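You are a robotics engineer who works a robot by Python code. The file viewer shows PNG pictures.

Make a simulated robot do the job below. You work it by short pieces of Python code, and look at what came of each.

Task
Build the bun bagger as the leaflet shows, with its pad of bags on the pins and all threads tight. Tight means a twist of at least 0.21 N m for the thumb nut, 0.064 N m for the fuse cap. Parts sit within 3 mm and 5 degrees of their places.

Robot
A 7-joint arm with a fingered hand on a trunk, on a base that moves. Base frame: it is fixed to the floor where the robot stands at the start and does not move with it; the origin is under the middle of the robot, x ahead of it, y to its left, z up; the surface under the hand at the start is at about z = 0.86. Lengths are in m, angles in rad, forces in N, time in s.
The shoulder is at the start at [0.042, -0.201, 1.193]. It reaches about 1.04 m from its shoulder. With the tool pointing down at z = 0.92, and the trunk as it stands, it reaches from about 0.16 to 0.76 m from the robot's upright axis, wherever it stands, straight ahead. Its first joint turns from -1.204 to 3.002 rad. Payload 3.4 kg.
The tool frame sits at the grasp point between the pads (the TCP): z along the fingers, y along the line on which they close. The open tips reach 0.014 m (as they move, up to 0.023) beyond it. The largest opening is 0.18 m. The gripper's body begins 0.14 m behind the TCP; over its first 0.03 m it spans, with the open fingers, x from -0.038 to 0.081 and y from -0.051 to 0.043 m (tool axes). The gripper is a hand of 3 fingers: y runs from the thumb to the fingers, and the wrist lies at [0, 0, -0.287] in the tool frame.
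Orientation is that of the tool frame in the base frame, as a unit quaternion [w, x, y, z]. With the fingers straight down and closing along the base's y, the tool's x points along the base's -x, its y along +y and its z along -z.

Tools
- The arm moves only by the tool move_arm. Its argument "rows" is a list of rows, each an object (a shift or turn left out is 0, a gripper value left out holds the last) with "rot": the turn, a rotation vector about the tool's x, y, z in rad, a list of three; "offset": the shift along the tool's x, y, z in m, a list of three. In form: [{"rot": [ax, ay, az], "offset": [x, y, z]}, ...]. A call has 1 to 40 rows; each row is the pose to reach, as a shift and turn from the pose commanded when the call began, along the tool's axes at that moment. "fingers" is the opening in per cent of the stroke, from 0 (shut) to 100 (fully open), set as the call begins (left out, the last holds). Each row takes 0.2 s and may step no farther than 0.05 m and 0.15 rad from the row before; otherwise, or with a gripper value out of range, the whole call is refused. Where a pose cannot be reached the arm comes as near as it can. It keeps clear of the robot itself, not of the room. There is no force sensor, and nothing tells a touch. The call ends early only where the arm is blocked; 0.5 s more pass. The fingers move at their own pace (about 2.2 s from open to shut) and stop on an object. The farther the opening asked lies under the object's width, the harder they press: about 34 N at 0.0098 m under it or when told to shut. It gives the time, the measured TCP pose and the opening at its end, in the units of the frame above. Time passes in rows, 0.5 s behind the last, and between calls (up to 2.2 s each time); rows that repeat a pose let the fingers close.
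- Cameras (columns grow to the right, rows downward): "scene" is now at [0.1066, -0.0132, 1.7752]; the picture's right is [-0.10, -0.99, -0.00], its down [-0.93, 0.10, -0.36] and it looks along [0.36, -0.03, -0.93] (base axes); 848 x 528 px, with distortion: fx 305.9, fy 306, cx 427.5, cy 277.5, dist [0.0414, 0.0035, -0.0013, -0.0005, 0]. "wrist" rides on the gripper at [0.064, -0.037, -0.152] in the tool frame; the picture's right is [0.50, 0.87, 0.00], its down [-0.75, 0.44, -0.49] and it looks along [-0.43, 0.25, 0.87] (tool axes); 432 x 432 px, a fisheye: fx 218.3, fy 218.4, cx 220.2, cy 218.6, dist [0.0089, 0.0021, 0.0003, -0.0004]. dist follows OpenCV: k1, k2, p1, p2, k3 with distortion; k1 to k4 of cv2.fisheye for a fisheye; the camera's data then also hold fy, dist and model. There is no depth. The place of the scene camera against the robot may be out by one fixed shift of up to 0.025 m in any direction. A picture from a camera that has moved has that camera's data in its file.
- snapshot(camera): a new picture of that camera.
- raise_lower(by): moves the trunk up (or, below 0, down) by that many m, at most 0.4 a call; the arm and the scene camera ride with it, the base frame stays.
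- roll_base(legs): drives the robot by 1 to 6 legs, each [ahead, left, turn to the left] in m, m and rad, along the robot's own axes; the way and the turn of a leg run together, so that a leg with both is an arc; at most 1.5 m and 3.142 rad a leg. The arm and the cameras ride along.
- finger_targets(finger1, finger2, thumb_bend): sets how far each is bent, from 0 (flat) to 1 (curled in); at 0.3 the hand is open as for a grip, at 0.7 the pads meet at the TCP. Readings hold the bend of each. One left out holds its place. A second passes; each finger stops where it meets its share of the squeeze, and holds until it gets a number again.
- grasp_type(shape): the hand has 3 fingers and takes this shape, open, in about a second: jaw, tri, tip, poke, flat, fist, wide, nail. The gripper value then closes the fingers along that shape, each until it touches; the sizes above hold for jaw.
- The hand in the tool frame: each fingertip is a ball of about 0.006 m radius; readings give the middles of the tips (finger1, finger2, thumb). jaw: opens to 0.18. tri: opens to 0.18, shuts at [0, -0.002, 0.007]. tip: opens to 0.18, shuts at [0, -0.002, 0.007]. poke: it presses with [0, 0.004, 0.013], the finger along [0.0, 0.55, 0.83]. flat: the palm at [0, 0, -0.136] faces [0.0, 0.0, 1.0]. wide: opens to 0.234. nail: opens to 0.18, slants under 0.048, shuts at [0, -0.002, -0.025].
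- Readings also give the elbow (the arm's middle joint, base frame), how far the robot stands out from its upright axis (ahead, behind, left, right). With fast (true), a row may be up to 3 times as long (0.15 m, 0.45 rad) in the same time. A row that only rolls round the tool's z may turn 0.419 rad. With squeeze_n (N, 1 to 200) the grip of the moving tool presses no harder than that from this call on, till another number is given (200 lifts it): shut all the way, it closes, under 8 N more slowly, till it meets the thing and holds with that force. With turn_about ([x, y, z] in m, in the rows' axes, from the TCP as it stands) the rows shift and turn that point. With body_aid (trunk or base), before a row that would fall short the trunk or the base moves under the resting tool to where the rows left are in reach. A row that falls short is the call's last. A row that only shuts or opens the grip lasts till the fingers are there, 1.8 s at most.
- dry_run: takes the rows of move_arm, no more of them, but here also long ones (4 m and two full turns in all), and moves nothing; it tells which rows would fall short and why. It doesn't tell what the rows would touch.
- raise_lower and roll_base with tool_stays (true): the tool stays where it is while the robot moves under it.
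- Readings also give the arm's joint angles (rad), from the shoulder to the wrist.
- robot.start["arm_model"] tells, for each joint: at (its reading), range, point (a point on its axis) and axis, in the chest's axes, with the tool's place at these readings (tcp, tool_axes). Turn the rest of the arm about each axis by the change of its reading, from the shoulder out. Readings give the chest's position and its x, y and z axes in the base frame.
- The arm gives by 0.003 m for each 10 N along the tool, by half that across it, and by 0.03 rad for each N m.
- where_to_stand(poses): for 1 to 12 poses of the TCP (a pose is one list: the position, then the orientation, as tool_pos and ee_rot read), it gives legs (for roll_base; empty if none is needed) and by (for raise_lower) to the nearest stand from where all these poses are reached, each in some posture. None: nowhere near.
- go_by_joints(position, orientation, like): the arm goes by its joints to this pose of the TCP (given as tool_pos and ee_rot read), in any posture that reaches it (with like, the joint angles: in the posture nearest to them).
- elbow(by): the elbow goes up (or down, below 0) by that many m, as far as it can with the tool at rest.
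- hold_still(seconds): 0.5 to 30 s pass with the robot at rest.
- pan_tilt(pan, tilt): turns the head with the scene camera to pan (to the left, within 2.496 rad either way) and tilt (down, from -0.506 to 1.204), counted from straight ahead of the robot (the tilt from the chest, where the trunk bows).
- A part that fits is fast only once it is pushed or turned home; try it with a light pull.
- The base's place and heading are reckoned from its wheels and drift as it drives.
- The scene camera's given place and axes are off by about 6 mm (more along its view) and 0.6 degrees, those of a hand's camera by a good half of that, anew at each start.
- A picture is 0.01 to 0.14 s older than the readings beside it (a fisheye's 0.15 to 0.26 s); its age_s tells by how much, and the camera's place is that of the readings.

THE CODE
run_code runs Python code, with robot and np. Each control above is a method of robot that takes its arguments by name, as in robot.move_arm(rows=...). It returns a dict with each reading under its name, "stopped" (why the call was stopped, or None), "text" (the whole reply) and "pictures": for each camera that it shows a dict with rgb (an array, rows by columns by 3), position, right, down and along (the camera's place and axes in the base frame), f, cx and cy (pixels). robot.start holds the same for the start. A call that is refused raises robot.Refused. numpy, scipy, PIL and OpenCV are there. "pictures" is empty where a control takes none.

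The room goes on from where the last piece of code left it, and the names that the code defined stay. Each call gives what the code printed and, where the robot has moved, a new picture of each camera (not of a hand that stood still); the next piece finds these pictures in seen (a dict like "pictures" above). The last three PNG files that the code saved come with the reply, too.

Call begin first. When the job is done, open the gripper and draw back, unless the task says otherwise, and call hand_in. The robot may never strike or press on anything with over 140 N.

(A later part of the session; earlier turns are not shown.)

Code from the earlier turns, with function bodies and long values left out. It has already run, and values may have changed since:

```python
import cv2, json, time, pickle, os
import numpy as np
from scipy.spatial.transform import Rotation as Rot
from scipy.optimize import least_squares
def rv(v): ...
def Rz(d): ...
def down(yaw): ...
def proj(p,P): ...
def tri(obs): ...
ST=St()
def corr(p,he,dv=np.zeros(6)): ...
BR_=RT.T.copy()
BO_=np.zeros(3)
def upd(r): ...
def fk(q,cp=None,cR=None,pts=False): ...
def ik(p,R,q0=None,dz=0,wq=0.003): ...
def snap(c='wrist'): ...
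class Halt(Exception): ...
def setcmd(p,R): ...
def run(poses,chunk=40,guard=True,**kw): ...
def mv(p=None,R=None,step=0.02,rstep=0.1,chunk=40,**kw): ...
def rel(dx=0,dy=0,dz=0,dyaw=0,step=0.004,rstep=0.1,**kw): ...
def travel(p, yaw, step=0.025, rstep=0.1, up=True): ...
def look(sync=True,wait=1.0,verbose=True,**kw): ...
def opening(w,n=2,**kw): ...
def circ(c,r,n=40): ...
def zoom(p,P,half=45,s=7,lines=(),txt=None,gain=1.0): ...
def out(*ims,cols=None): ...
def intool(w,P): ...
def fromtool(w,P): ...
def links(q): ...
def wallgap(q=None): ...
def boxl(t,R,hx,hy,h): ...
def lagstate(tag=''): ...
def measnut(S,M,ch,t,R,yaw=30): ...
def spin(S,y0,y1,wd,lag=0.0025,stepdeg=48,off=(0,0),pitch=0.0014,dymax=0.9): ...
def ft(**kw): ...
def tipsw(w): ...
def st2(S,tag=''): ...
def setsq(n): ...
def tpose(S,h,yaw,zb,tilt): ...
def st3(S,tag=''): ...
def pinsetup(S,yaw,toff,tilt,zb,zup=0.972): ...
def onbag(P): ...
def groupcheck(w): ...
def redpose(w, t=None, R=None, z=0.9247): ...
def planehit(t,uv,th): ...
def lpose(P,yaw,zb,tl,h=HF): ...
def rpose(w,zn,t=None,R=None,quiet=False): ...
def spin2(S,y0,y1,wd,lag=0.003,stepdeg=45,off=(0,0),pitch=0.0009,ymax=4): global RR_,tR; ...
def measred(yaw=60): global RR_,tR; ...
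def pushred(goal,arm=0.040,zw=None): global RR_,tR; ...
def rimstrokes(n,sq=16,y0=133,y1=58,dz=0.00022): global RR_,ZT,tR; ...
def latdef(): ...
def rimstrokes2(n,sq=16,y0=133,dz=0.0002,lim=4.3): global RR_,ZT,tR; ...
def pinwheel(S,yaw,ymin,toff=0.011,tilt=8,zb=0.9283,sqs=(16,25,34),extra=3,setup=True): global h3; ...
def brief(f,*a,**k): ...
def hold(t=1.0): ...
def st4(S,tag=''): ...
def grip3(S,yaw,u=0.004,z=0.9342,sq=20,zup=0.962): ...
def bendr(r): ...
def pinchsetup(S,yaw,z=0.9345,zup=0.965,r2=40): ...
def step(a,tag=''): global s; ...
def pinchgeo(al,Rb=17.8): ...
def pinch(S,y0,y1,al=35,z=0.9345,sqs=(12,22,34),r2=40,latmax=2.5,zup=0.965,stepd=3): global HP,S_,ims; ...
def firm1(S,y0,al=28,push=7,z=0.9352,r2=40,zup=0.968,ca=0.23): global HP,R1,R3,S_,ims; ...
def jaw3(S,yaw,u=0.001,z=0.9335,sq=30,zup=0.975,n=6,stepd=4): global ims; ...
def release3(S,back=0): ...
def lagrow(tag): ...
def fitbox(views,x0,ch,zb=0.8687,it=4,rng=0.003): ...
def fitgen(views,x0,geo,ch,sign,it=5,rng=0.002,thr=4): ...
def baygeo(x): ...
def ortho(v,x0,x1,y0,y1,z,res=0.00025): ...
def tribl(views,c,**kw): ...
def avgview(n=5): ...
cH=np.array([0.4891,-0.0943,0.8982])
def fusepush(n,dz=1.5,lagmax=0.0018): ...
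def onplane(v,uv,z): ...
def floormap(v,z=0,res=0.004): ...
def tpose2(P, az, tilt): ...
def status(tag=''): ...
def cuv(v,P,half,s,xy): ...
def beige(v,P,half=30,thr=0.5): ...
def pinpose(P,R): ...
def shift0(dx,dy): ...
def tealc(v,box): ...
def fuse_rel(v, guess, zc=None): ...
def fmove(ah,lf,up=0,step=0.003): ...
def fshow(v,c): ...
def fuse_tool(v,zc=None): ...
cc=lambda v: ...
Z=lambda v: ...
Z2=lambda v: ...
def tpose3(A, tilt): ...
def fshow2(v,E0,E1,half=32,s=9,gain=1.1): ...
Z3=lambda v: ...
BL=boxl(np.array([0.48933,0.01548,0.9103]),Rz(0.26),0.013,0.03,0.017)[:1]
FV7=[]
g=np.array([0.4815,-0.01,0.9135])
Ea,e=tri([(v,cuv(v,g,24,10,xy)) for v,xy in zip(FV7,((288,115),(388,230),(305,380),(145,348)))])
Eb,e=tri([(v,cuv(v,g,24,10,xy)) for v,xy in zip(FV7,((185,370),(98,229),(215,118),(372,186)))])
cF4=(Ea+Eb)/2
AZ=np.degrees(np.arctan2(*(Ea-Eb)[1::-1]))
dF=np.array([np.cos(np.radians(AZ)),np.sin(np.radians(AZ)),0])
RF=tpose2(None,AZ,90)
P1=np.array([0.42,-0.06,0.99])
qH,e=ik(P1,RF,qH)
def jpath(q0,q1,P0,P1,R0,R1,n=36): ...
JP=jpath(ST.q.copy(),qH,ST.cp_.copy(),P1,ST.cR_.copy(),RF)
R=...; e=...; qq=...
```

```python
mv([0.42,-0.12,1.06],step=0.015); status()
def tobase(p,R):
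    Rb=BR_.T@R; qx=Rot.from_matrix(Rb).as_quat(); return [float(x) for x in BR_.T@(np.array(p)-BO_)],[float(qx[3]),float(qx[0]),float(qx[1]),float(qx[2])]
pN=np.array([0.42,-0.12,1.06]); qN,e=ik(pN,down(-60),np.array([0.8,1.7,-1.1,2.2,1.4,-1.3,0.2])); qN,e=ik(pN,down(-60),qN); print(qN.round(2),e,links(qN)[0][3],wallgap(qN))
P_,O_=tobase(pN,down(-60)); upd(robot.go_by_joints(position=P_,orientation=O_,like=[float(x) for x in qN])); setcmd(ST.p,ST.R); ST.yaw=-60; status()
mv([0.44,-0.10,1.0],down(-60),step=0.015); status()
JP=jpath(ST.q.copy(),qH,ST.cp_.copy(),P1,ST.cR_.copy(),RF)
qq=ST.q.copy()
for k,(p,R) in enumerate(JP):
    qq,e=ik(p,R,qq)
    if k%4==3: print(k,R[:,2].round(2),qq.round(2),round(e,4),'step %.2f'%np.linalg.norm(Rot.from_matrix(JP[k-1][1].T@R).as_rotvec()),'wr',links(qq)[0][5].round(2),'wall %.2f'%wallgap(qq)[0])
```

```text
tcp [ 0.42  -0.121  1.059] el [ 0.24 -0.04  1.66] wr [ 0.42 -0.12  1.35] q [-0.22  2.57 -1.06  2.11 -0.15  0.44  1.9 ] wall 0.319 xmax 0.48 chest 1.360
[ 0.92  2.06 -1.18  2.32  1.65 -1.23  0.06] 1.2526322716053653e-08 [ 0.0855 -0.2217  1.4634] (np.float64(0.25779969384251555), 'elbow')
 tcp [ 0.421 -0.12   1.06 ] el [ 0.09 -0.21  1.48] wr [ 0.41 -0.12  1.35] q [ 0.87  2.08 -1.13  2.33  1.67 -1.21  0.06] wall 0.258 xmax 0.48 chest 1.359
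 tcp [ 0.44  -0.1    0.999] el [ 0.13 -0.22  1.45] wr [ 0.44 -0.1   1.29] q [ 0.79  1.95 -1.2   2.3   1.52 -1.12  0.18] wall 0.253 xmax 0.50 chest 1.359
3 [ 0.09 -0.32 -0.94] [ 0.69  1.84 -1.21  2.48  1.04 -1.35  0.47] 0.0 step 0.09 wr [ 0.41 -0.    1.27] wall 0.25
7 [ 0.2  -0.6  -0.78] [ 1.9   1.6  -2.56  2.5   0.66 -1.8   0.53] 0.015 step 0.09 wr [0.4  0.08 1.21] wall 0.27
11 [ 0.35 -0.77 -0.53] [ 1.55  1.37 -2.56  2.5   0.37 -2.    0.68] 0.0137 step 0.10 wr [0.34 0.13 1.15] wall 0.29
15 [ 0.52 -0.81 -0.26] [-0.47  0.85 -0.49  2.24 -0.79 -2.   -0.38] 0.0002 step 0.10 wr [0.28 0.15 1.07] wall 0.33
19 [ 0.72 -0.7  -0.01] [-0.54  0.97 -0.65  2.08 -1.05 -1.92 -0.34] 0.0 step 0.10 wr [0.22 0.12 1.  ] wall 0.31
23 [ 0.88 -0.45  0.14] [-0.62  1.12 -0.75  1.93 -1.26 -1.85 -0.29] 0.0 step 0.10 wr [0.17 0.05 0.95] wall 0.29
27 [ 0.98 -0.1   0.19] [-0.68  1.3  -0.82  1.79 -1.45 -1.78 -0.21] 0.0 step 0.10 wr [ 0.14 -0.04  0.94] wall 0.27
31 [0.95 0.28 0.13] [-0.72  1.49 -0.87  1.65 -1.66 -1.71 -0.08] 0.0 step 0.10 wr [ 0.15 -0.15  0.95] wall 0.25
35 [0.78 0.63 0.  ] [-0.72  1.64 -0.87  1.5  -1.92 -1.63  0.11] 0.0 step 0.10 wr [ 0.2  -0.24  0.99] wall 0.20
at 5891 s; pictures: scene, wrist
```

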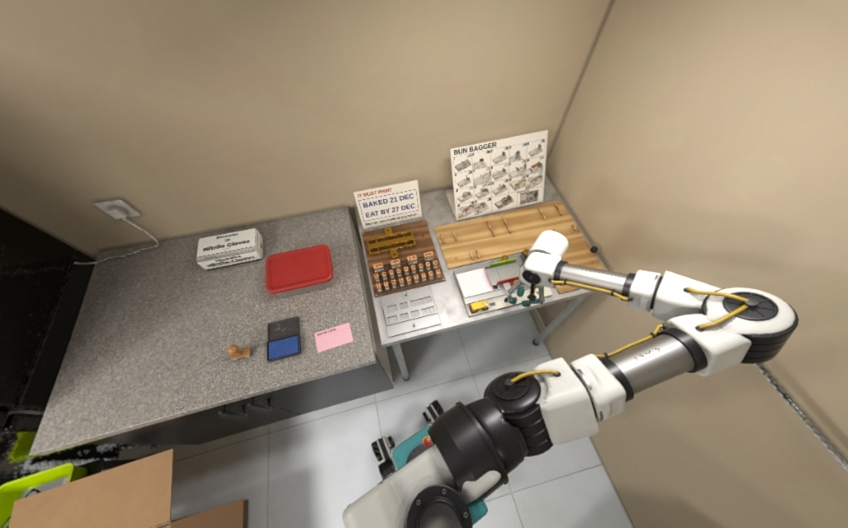

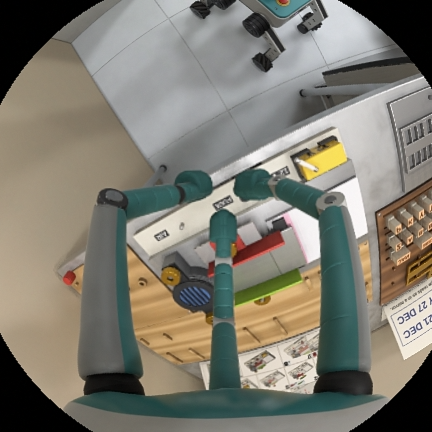

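```python
def jpath2(q0,q1,P0,R0,P1,R1,bump,n=30):
    Q=[q0+(q1-q0)*k/n+np.array(bump)*np.sin(np.pi*k/n) for k in range(n+1)]; F=[fk(q) for q in Q]
    c0=Rot.from_matrix(F[0][1].T@R0).as_rotvec(); c1=Rot.from_matrix(F[-1][1].T@R1).as_rotvec(); d0=P0-F[0][0]; d1=P1-F[-1][0]
    return [(F[k][0]+d0*(1-k/n)+d1*k/n,F[k][1]@rv(c0*(1-k/n)+c1*k/n)) for k in range(1,n+1)],Q[1:]
P1=np.array([0.43,-0.06,1.0]); qH,e=ik(P1,RF,qH); qH,e=ik(P1,RF,qH)
JP,Q=jpath2(ST.q.copy(),qH,ST.cp_.copy(),ST.cR_.copy(),P1,RF,[0,0,0,0.15,0,0.6,0],n=36)
for k,(p,R) in enumerate(JP):
    if k%3==2: print(k,p.round(3),R[:,2].round(2),Q[k].round(2),'step %.3f %.2f'%(np.linalg.norm(p-JP[k-1][0]),np.linalg.norm(Rot.from_matrix(JP[k-1][1].T@R).as_rotvec())),'wall %.2f'%wallgap(Q[k])[0])
```

```text
2 [ 0.494 -0.13   0.992] [ 0.17 -0.11 -0.98] [ 0.74  1.93 -1.24  2.28  1.23 -1.    0.18] step 0.019 0.08 wall 0.25
5 [ 0.54  -0.146  0.991] [ 0.33 -0.18 -0.93] [ 0.69  1.9  -1.28  2.25  0.93 -0.89  0.17] step 0.015 0.08 wall 0.25
8 [ 0.575 -0.15   0.992] [ 0.47 -0.21 -0.86] [ 0.64  1.88 -1.32  2.21  0.64 -0.8   0.17] step 0.010 0.08 wall 0.25
11 [ 0.598 -0.149  0.991] [ 0.58 -0.23 -0.79] [ 0.58  1.85 -1.36  2.17  0.35 -0.74  0.17] step 0.006 0.09 wall 0.25
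14 [ 0.611 -0.148  0.986] [ 0.66 -0.23 -0.71] [ 0.53  1.83 -1.39  2.12  0.06 -0.72  0.17] step 0.004 0.09 wall 0.25
17 [ 0.616 -0.15   0.981] [ 0.74 -0.24 -0.63] [ 0.48  1.8  -1.43  2.06 -0.23 -0.74  0.16] step 0.002 0.09 wall 0.25
20 [ 0.616 -0.154  0.979] [ 0.82 -0.23 -0.53] [ 0.43  1.78 -1.47  1.99 -0.53 -0.79  0.16] step 0.001 0.10 wall 0.25
23 [ 0.612 -0.153  0.982] [ 0.9  -0.18 -0.4 ] [ 0.38  1.75 -1.51  1.91 -0.82 -0.89  0.16] step 0.003 0.10 wall 0.25
26 [ 0.597 -0.143  0.988] [ 0.96 -0.06 -0.27] [ 0.32  1.73 -1.55  1.82 -1.11 -1.02  0.16] step 0.008 0.10 wall 0.25
29 [ 0.567 -0.12   0.995] [ 0.98  0.13 -0.14] [ 0.27  1.7  -1.58  1.73 -1.4  -1.18  0.15] step 0.016 0.10 wall 0.25
32 [ 0.512 -0.088  0.999] [ 0.93  0.37 -0.05] [ 0.22  1.68 -1.62  1.62 -1.7  -1.36  0.15] step 0.024 0.11 wall 0.24
35 [ 0.43 -0.06  1.  ] [0.78 0.63 0.  ] [ 0.17  1.65 -1.66  1.52 -1.99 -1.55  0.15] step 0.031 0.11 wall 0.20
at 5891 s; pictures: none, as the robot has not moved
```

```python
mv([0.44,-0.10,1.06],down(-60),step=0.015); P1=np.array([0.43,-0.06,1.06]); qH,e=ik(P1,RF,qH); qH,e=ik(P1,RF,qH)
qV=ST.q.copy(); JP,Q=jpath2(ST.q.copy(),qH,ST.cp_.copy(),ST.cR_.copy(),P1,RF,[0,0,0,0.15,0,0.6,0],n=36); print(min(p[2] for p,R in JP)); JP0=(ST.cp_.copy(),ST.cR_.copy())
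for k in range(0,36,6):
    run(JP[k:k+6]); status(k)
    if np.linalg.norm(ST.p-ST.cp_)>0.008 or np.abs(ST.q[4:]-Q[k+5][4:]).max()>1.0: raise Halt('off the path')
HC=np.array([-0.0012,0.0005,0.007])
EO=cF4-0.016*dF; EO[2]=0.9138
def axpose(P): return np.array(P,float)-RF@HC
mv(axpose(EO-0.04*dF+[0,0,0.03]),RF,step=0.015); status(); w=look()
```

```text
1.0535534324069478
0 tcp [ 0.545 -0.162  1.057] el [ 0.12 -0.22  1.45] wr [ 0.44 -0.09  1.32] q [ 0.8   1.96 -1.22  2.29  1.04 -1.02  0.13] wall 0.255 xmax 0.54 chest 1.361
6 tcp [ 0.61  -0.171  1.066] el [ 0.14 -0.22  1.44] wr [ 0.43 -0.08  1.28] q [ 0.77  1.92 -1.36  2.24  0.47 -0.87  0.08] wall 0.254 xmax 0.57 chest 1.359
12 tcp [ 0.633 -0.168  1.063] el [ 0.15 -0.22  1.43] wr [ 0.4  -0.08  1.22] q [ 0.74  1.89 -1.53  2.16 -0.14 -0.81  0.05] wall 0.253 xmax 0.55 chest 1.359
18 tcp [ 0.623 -0.162  1.065] el [ 0.15 -0.23  1.42] wr [ 0.35 -0.1   1.16] q [ 0.69  1.87 -1.68  2.03 -0.78 -0.87  0.06] wall 0.253 xmax 0.51 chest 1.359
24 tcp [ 0.573 -0.122  1.068] el [ 0.15 -0.22  1.42] wr [ 0.28 -0.15  1.1 ] q [ 0.65  1.86 -1.82  1.86 -1.45 -1.08  0.14] wall 0.244 xmax 0.44 chest 1.359
30 tcp [ 0.432 -0.059  1.06 ] el [ 0.16 -0.22  1.42] wr [ 0.2  -0.24  1.06] q [ 0.52  1.84 -1.89  1.69 -2.08 -1.44  0.2 ] wall 0.208 xmax 0.36 chest 1.359
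 tcp [ 0.432 -0.049  0.945] el [ 0.22 -0.21  1.3 ] wr [ 0.2  -0.23  0.95] q [ 0.45  1.51 -1.99  1.4  -1.94 -1.58  0.11] wall 0.217 xmax 0.37 chest 1.359
loc: only 0 landmarks
vis [431.41 -47.66 943.63] yaw 128.29 tilt [782.1 623.2] n 0 | vis-cmd [-1.08  1.54 -0.67] vis-cam [0. 0. 0.] w 0.0201
at 5908 s; pictures: scene, wrist
```

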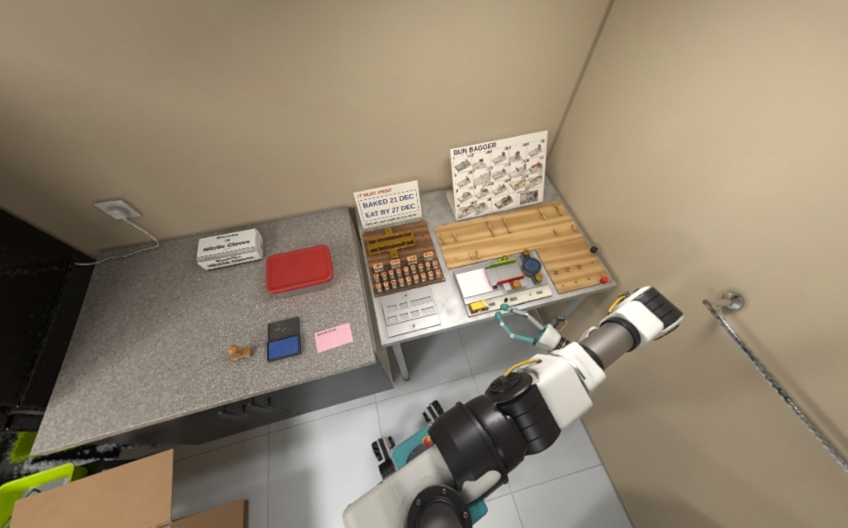

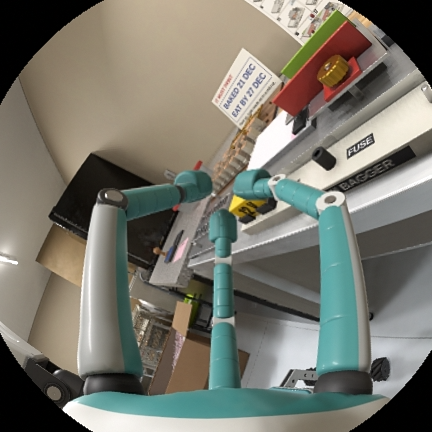

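```python
mv(axpose(EO-0.03*dF),RF,step=0.008); mv(axpose(EO-0.016*dF),RF,step=0.005); hold(1.2); v=snap(); status()
tb=np.array([0.48933,0.01548,0.9105]); nF=np.cross([0,0,1.],dF)
def ring(c,r,u=nF,w_=np.array([0,0,1.])): a=np.linspace(0,2*np.pi,25); return c+r*(np.outer(np.cos(a),u)+np.outer(np.sin(a),w_))
def hshow(v):
    Pp=v['tp']+v['tR']@HC
    a=zoom(v,EO,40,10,lines=[boxl(tb,Rz(0.26),0.013,0.03,0.017)[0],ring(EO,0.0031),ring(EO+0.032*dF,0.0031),ring(Pp,0.001)])
    b=zoom(v,cH-[0,0,0.008],40,10,lines=[circ(cH,0.0068),circ(cH-[0,0,0.016],0.0068)]); return a,b
out(*hshow(v)); time.sleep(0.4); print(intool(v,EO)*1000)
```

```text
tcp [ 0.451 -0.035  0.914] el [ 0.23 -0.2   1.28] wr [ 0.22 -0.21  0.92] q [ 0.44  1.42 -1.97  1.33 -1.91 -1.56  0.11] wall 0.232 xmax 0.38 chest 1.359
[ 0.4801  0.7713 23.5816]
at 5911 s; pictures: scene, wrist, o262.png
```

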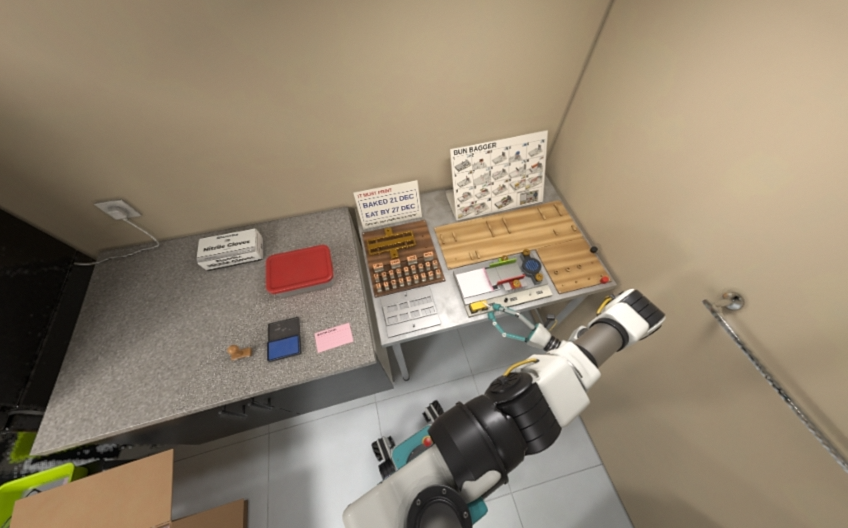

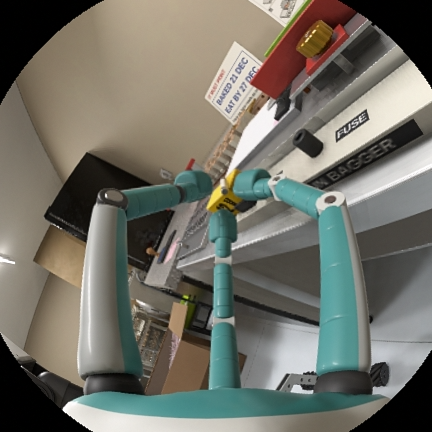

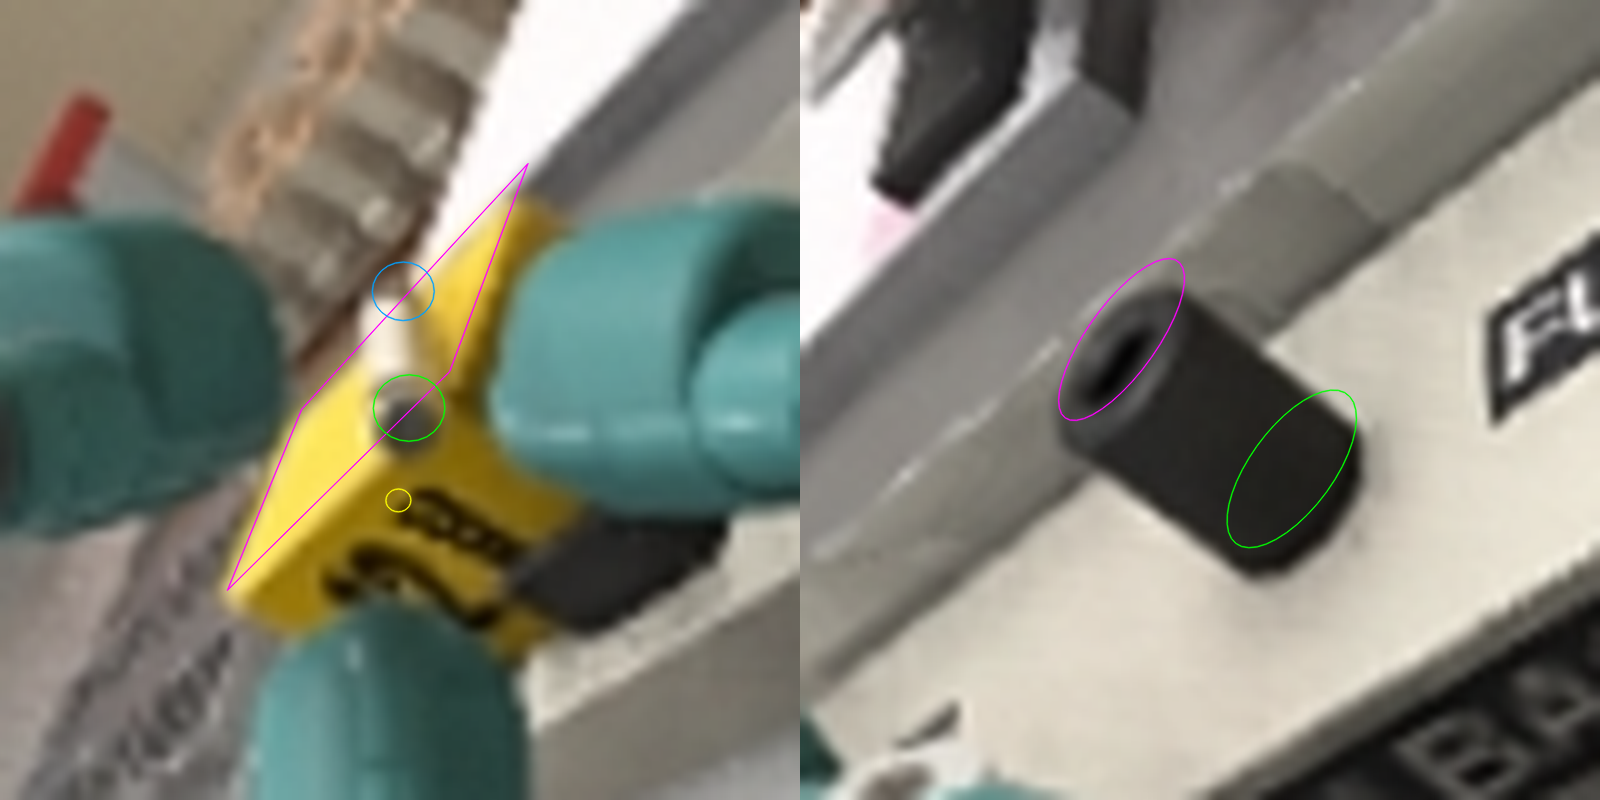

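```python
def solvet(v,obs,sr=0.003):
    X=np.array([o[0] for o in obs]); U=np.array([o[1] for o in obs]); W=np.array([o[2] for o in obs])
    f=lambda x:np.r_[((proj(corr(v,np.zeros(6),x),X)-U)/W[:,None]).ravel(),x[:3]/sr,x[3:]/0.005]
    s=least_squares(f,np.zeros(6),x_scale=1e-3); x=s.x; q=corr(v,np.zeros(6),x); Rr=rv(x[:3]); q['tp']=q['position']+Rr@(v['tp']-v['position']); q['tR']=Rr@v['tR']
    print('dp',((q['tp']-v['tp'])*1000).round(1),'dr',(x[:3]*1000).round(1),'res',(proj(q,X)-U).round(1).tolist()); return q
cb=cH-[0,0,0.008]; BC=np.array([[0.013,-0.03,0],[-0.013,0.03,0]])@Rz(0.26).T+tb
obs=[(cH,cuv(v,cb,40,10,(325,368)),0.3),(cH-[0,0,0.016],cuv(v,cb,40,10,(497,499)),0.4),(EO,cuv(v,EO,40,10,(406,425)),0.3),(BC[0],cuv(v,EO,40,10,(523,186)),0.8),(BC[1],cuv(v,EO,40,10,(222,600)),0.6)]
q=solvet(v,obs); print('fuse end in tool',intool(q,EO)*1000,'want',HC*1000,'axis in tool',dF@q['tR'])
nt=np.array([0.5293,-0.1439,0.931]); lb=np.array([0.4894,-0.1263,0.8823])
a,b=hshow(q); out(a,b,zoom(q,nt,40,10,lines=[circ(nt,0.014)]),zoom(q,lb,40,10,lines=boxl(lb,np.eye(3),0.0058,0.0137,0)[:1]),cols=2); time.sleep(0.4)
```

```text
dp [ 1.7 -0.4  0.7] dr [-3.8 -1.5  1.9] res [[-0.0, -0.2], [-0.3, -0.3], [0.1, 0.4], [0.4, -0.5], [0.3, 0.4]]
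fuse end in tool [-0.8901  1.4481 22.5377] want [-1.2  0.5  7. ] axis in tool [-0.0045 -0.0019  1.    ]
at 5911 s; pictures: o263.png
```

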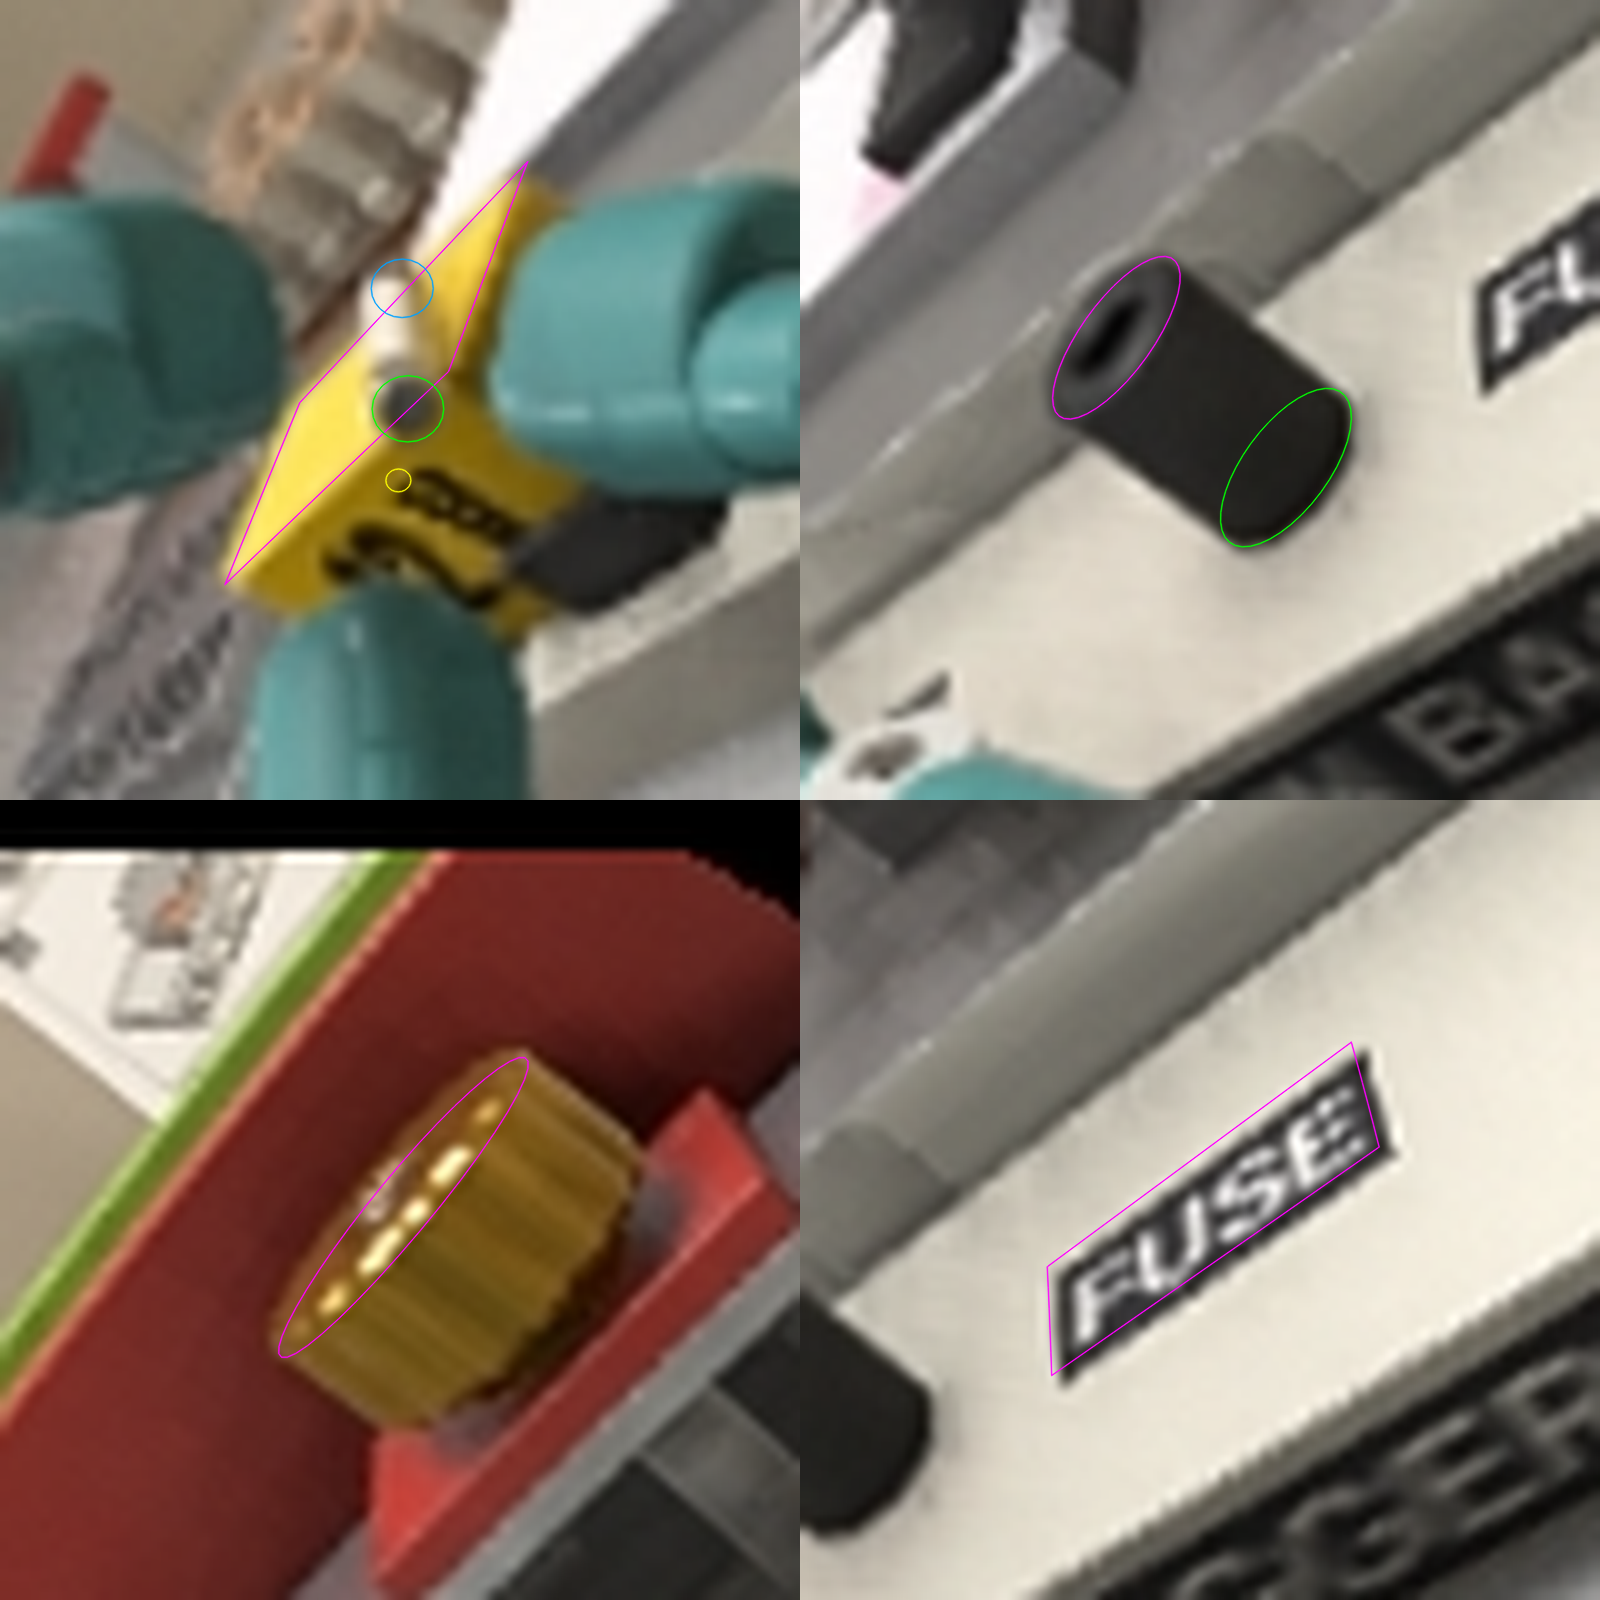

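```python
def tmove(d,step=0.003): mv(ST.cp_+ST.cR_@np.array(d)/1000,ST.cR_,step=step)
tmove([0.3,0.5,12]); opening(0.016,n=1,squeeze_n=4); hold(1.0); v1=snap()
tmove([0,0,9.8]); hold(1.2); v2=snap()
def ushow(v,z):
    P=lambda x:fromtool(v,np.array(x)/1000)
    return zoom(v,P([-1.2,0.5,8]),28,14,lines=[ring(P([-1.2,0.9,z]),0.0031),ring(P([-1.2,0.9,z+32]),0.0031)]+[ring(fromtool(v,p+[-0.0012,0.0005,0]),0.006) for p in ST.tips])
out(ushow(v1,10.5),ushow(v2,0.7)); time.sleep(0.4); print((ST.tips*1000).round(1).tolist())
```

```text
[[12.2, 8.4, 6.9], [-11.9, 7.3, 7.2], [-0.4, -14.1, 7.3]]
at 5917 s; pictures: scene, wrist, o264.png
```

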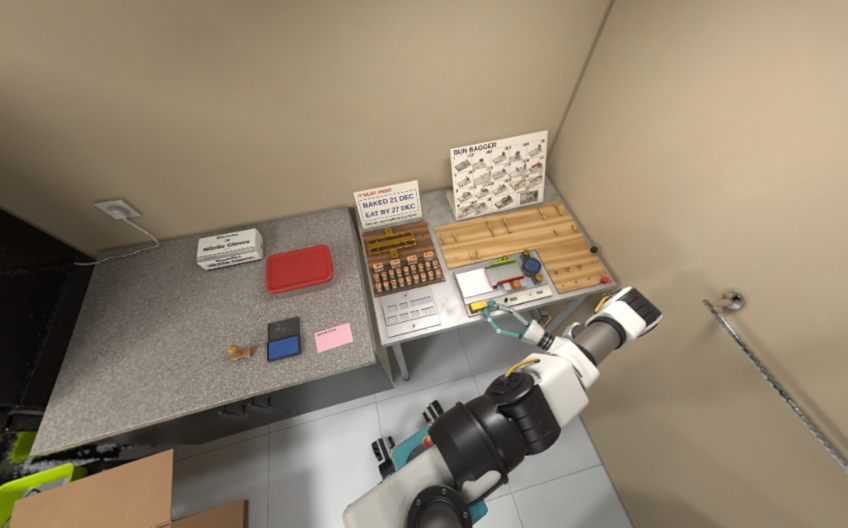

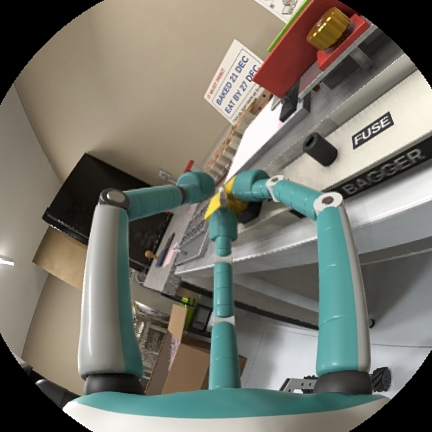

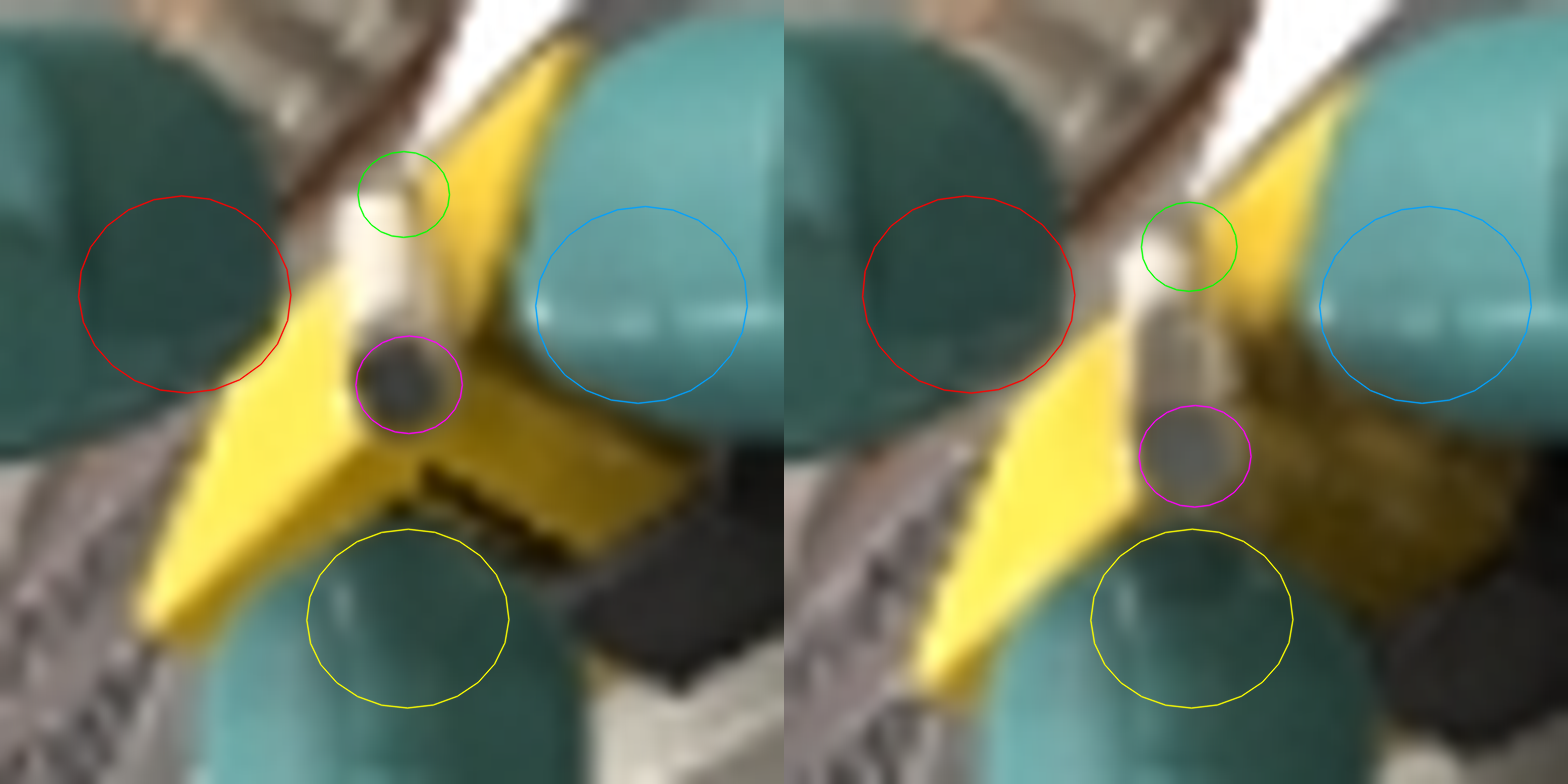

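```python
ims=[]
opening(0.003,n=1,squeeze_n=4); hold(1.5); v=snap(); ims.append(ushow(v,0.7)); print(ST.w,(ST.tips*1000).round(1).tolist())
rel(dz=4,step=0.002); hold(0.8); v=snap(); ims.append(ushow(v,0.7)); print(ST.w,(ST.tips*1000).round(1).tolist())
out(*ims); time.sleep(0.4)
```

```text
0.0021 [[7.0, 2.8, 6.2], [-7.7, 3.5, 6.7], [-0.5, -6.7, 7.3]]
0.002 [[7.1, 4.0, 7.7], [-7.0, 5.0, 6.9], [0.4, -6.2, 7.0]]
at 5921 s; pictures: scene, wrist, o265.png
```

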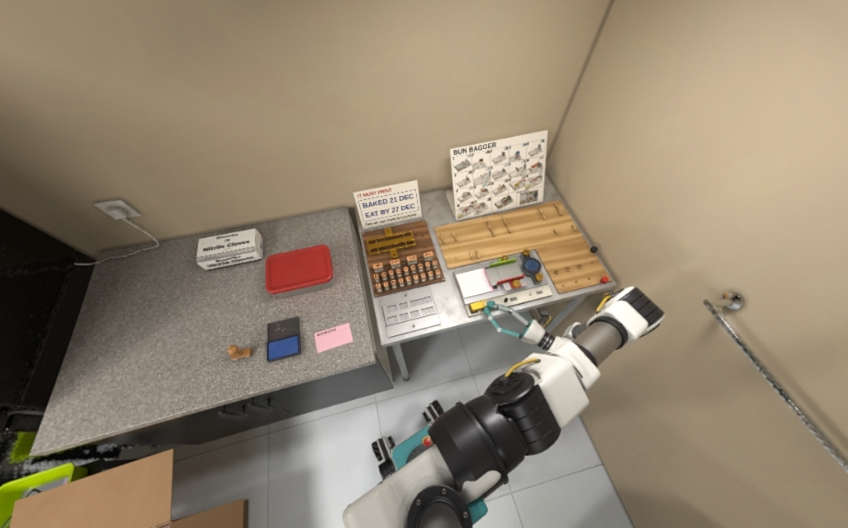

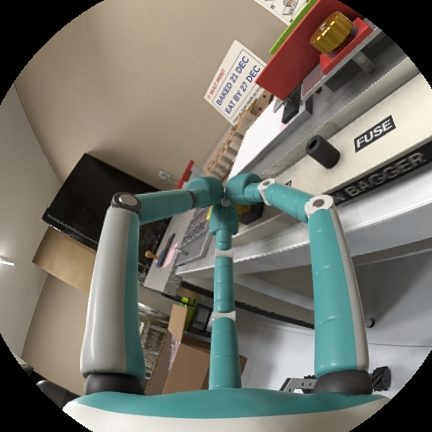

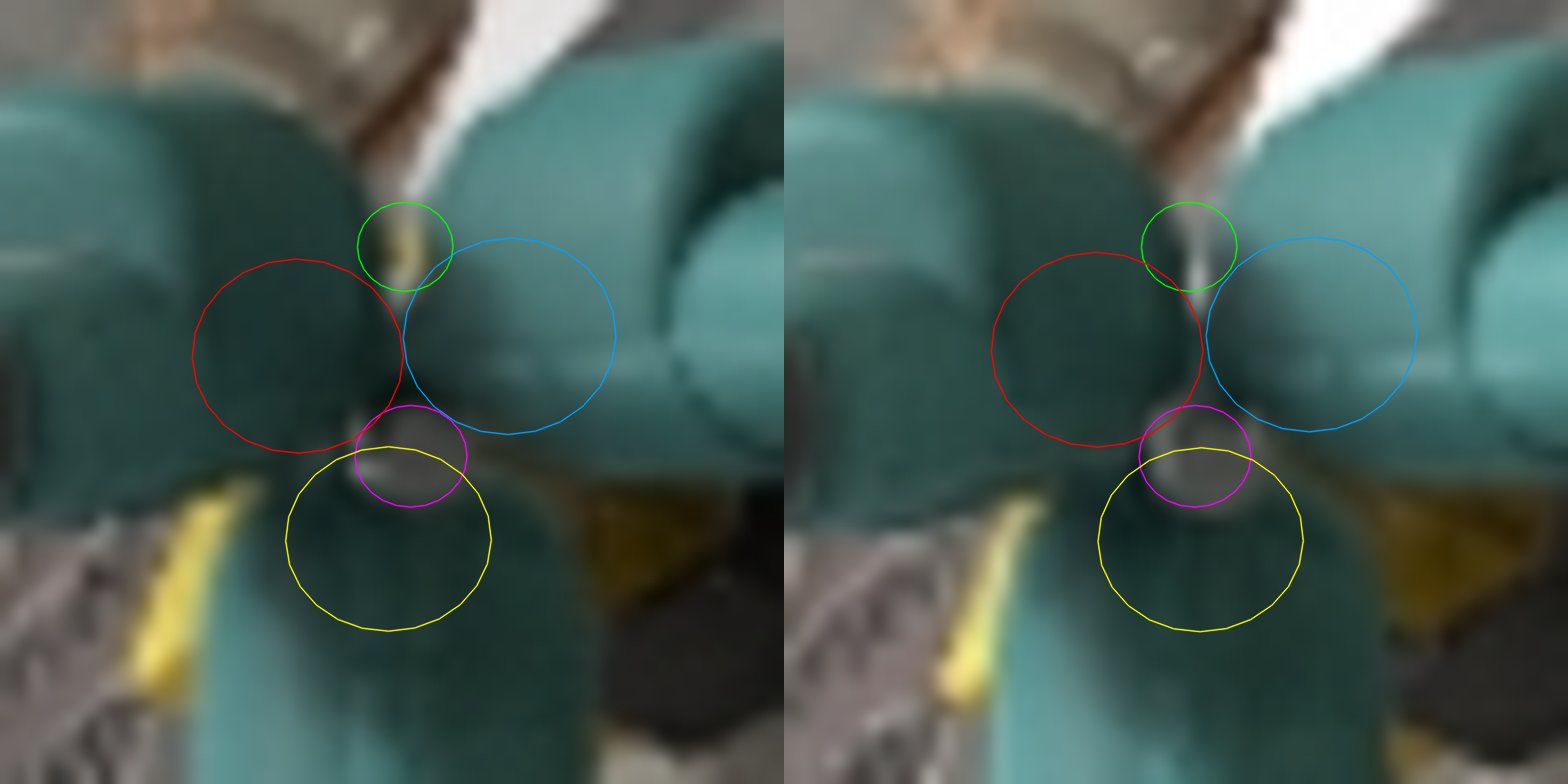

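```python
ims=[]
rel(dz=-2.5,step=0.002); hold(0.6); opening(0.009,n=1); hold(1.0); v=snap(); ims.append(ushow(v,0.7)); print(ST.w,(ST.tips*1000).round(1).tolist())
out(*ims); time.sleep(0.4)
```

```text
0.009 [[8.6, 4.7, 6.9], [-8.5, 5.8, 7.0], [0.3, -11.4, 7.9]]
at 5925 s; pictures: scene, wrist, o266.png
```

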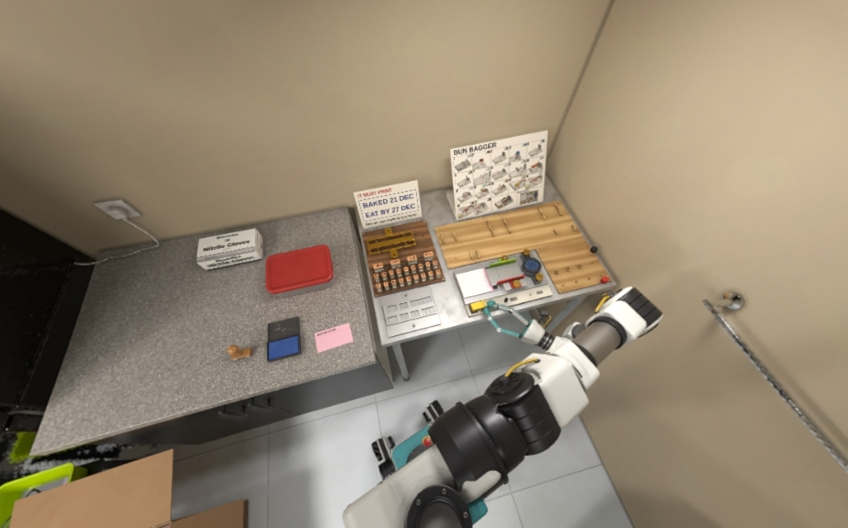

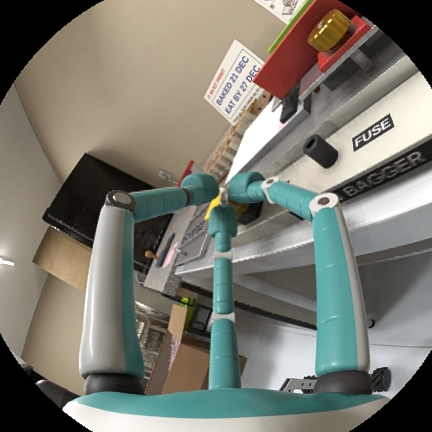

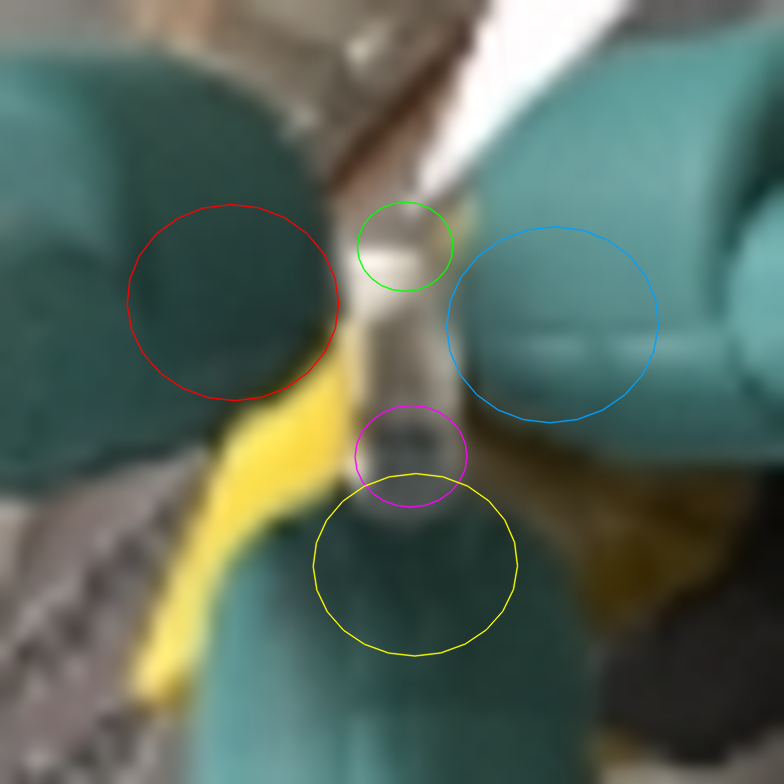

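```python
ims=[]
tmove([-0.9,-1.3,0],step=0.001); hold(0.8); v=snap(); ims.append(ushow(v,0.7))
opening(0.0035,n=1,squeeze_n=4); hold(1.5); v=snap(); ims.append(ushow(v,0.7)); print(ST.w,(ST.tips*1000).round(1).tolist())
rel(dz=5,step=0.002); hold(0.8); v=snap(); ims.append(ushow(v,0.7)); print(ST.w,(ST.tips*1000).round(1).tolist())
out(*[cv2.resize(i,None,fx=0.75,fy=0.75,interpolation=cv2.INTER_AREA) for i in ims],cols=3); time.sleep(0.4)
```

```text
0.0013 [[6.5, 3.8, 6.6], [-7.6, 4.2, 6.7], [-0.1, -6.2, 6.6]]
0.0018 [[6.5, 3.8, 6.6], [-6.6, 5.3, 6.8], [-0.3, -5.3, 6.9]]
at 5931 s; pictures: scene, wrist, o267.png
```

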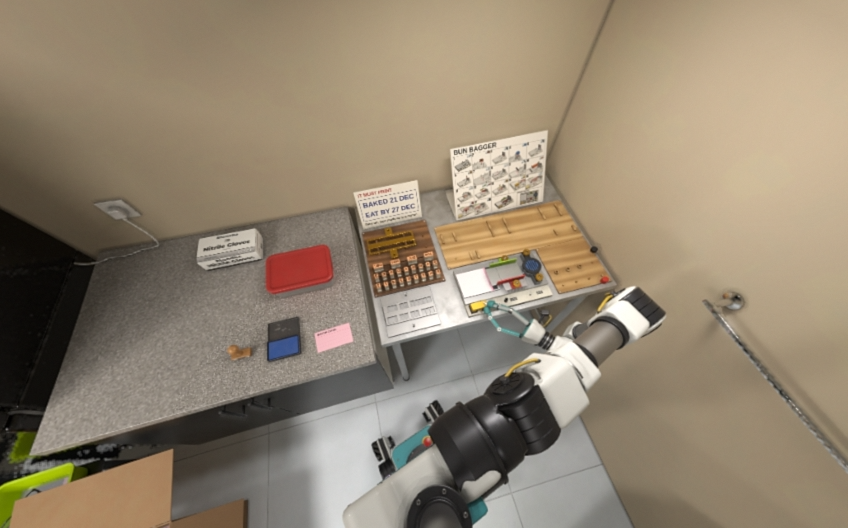

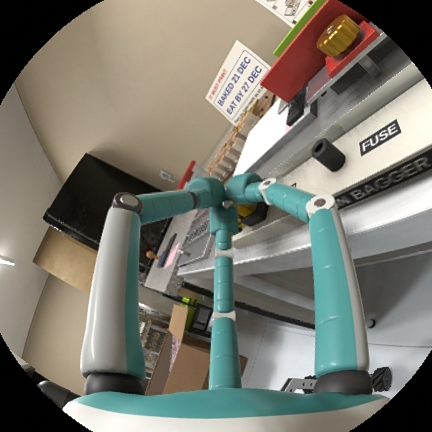

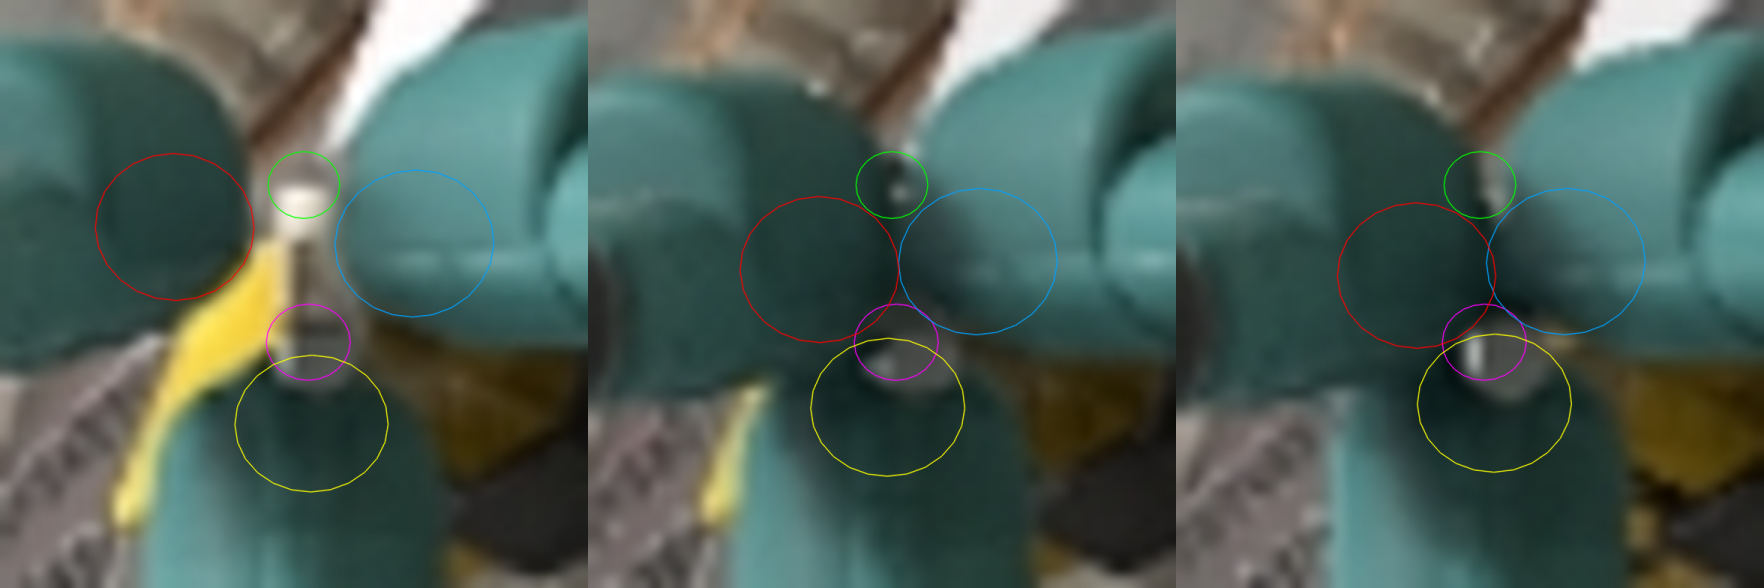

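```python
ims=[]
rel(dz=-5,step=0.002); hold(0.6); opening(0.009,n=1); hold(1.0); v=snap(); ims.append(ushow(v,0.7)); print(ST.w,(ST.tips*1000).round(1).tolist(),ST.r['bend'])
setsq(4); ft(finger1=bendr(8.8),finger2=bendr(8.8),thumb_bend=bendr(9.8)); v=snap(); ims.append(ushow(v,0.7)); print(ST.w,(ST.tips*1000).round(1).tolist(),ST.r['bend'])
out(*ims); time.sleep(0.4)
```

```text
0.0099 [[9.4, 4.5, 6.6], [-10.4, 5.5, 7.1], [-0.1, -10.8, 6.9]] [0.68, 0.68, 0.68]
0.0035 [[9.4, 4.5, 6.6], [-10.4, 5.5, 7.1], [-0.1, -10.8, 6.9]] [0.68, 0.68, 0.68]
at 5936 s; pictures: scene, wrist, o268.png
```

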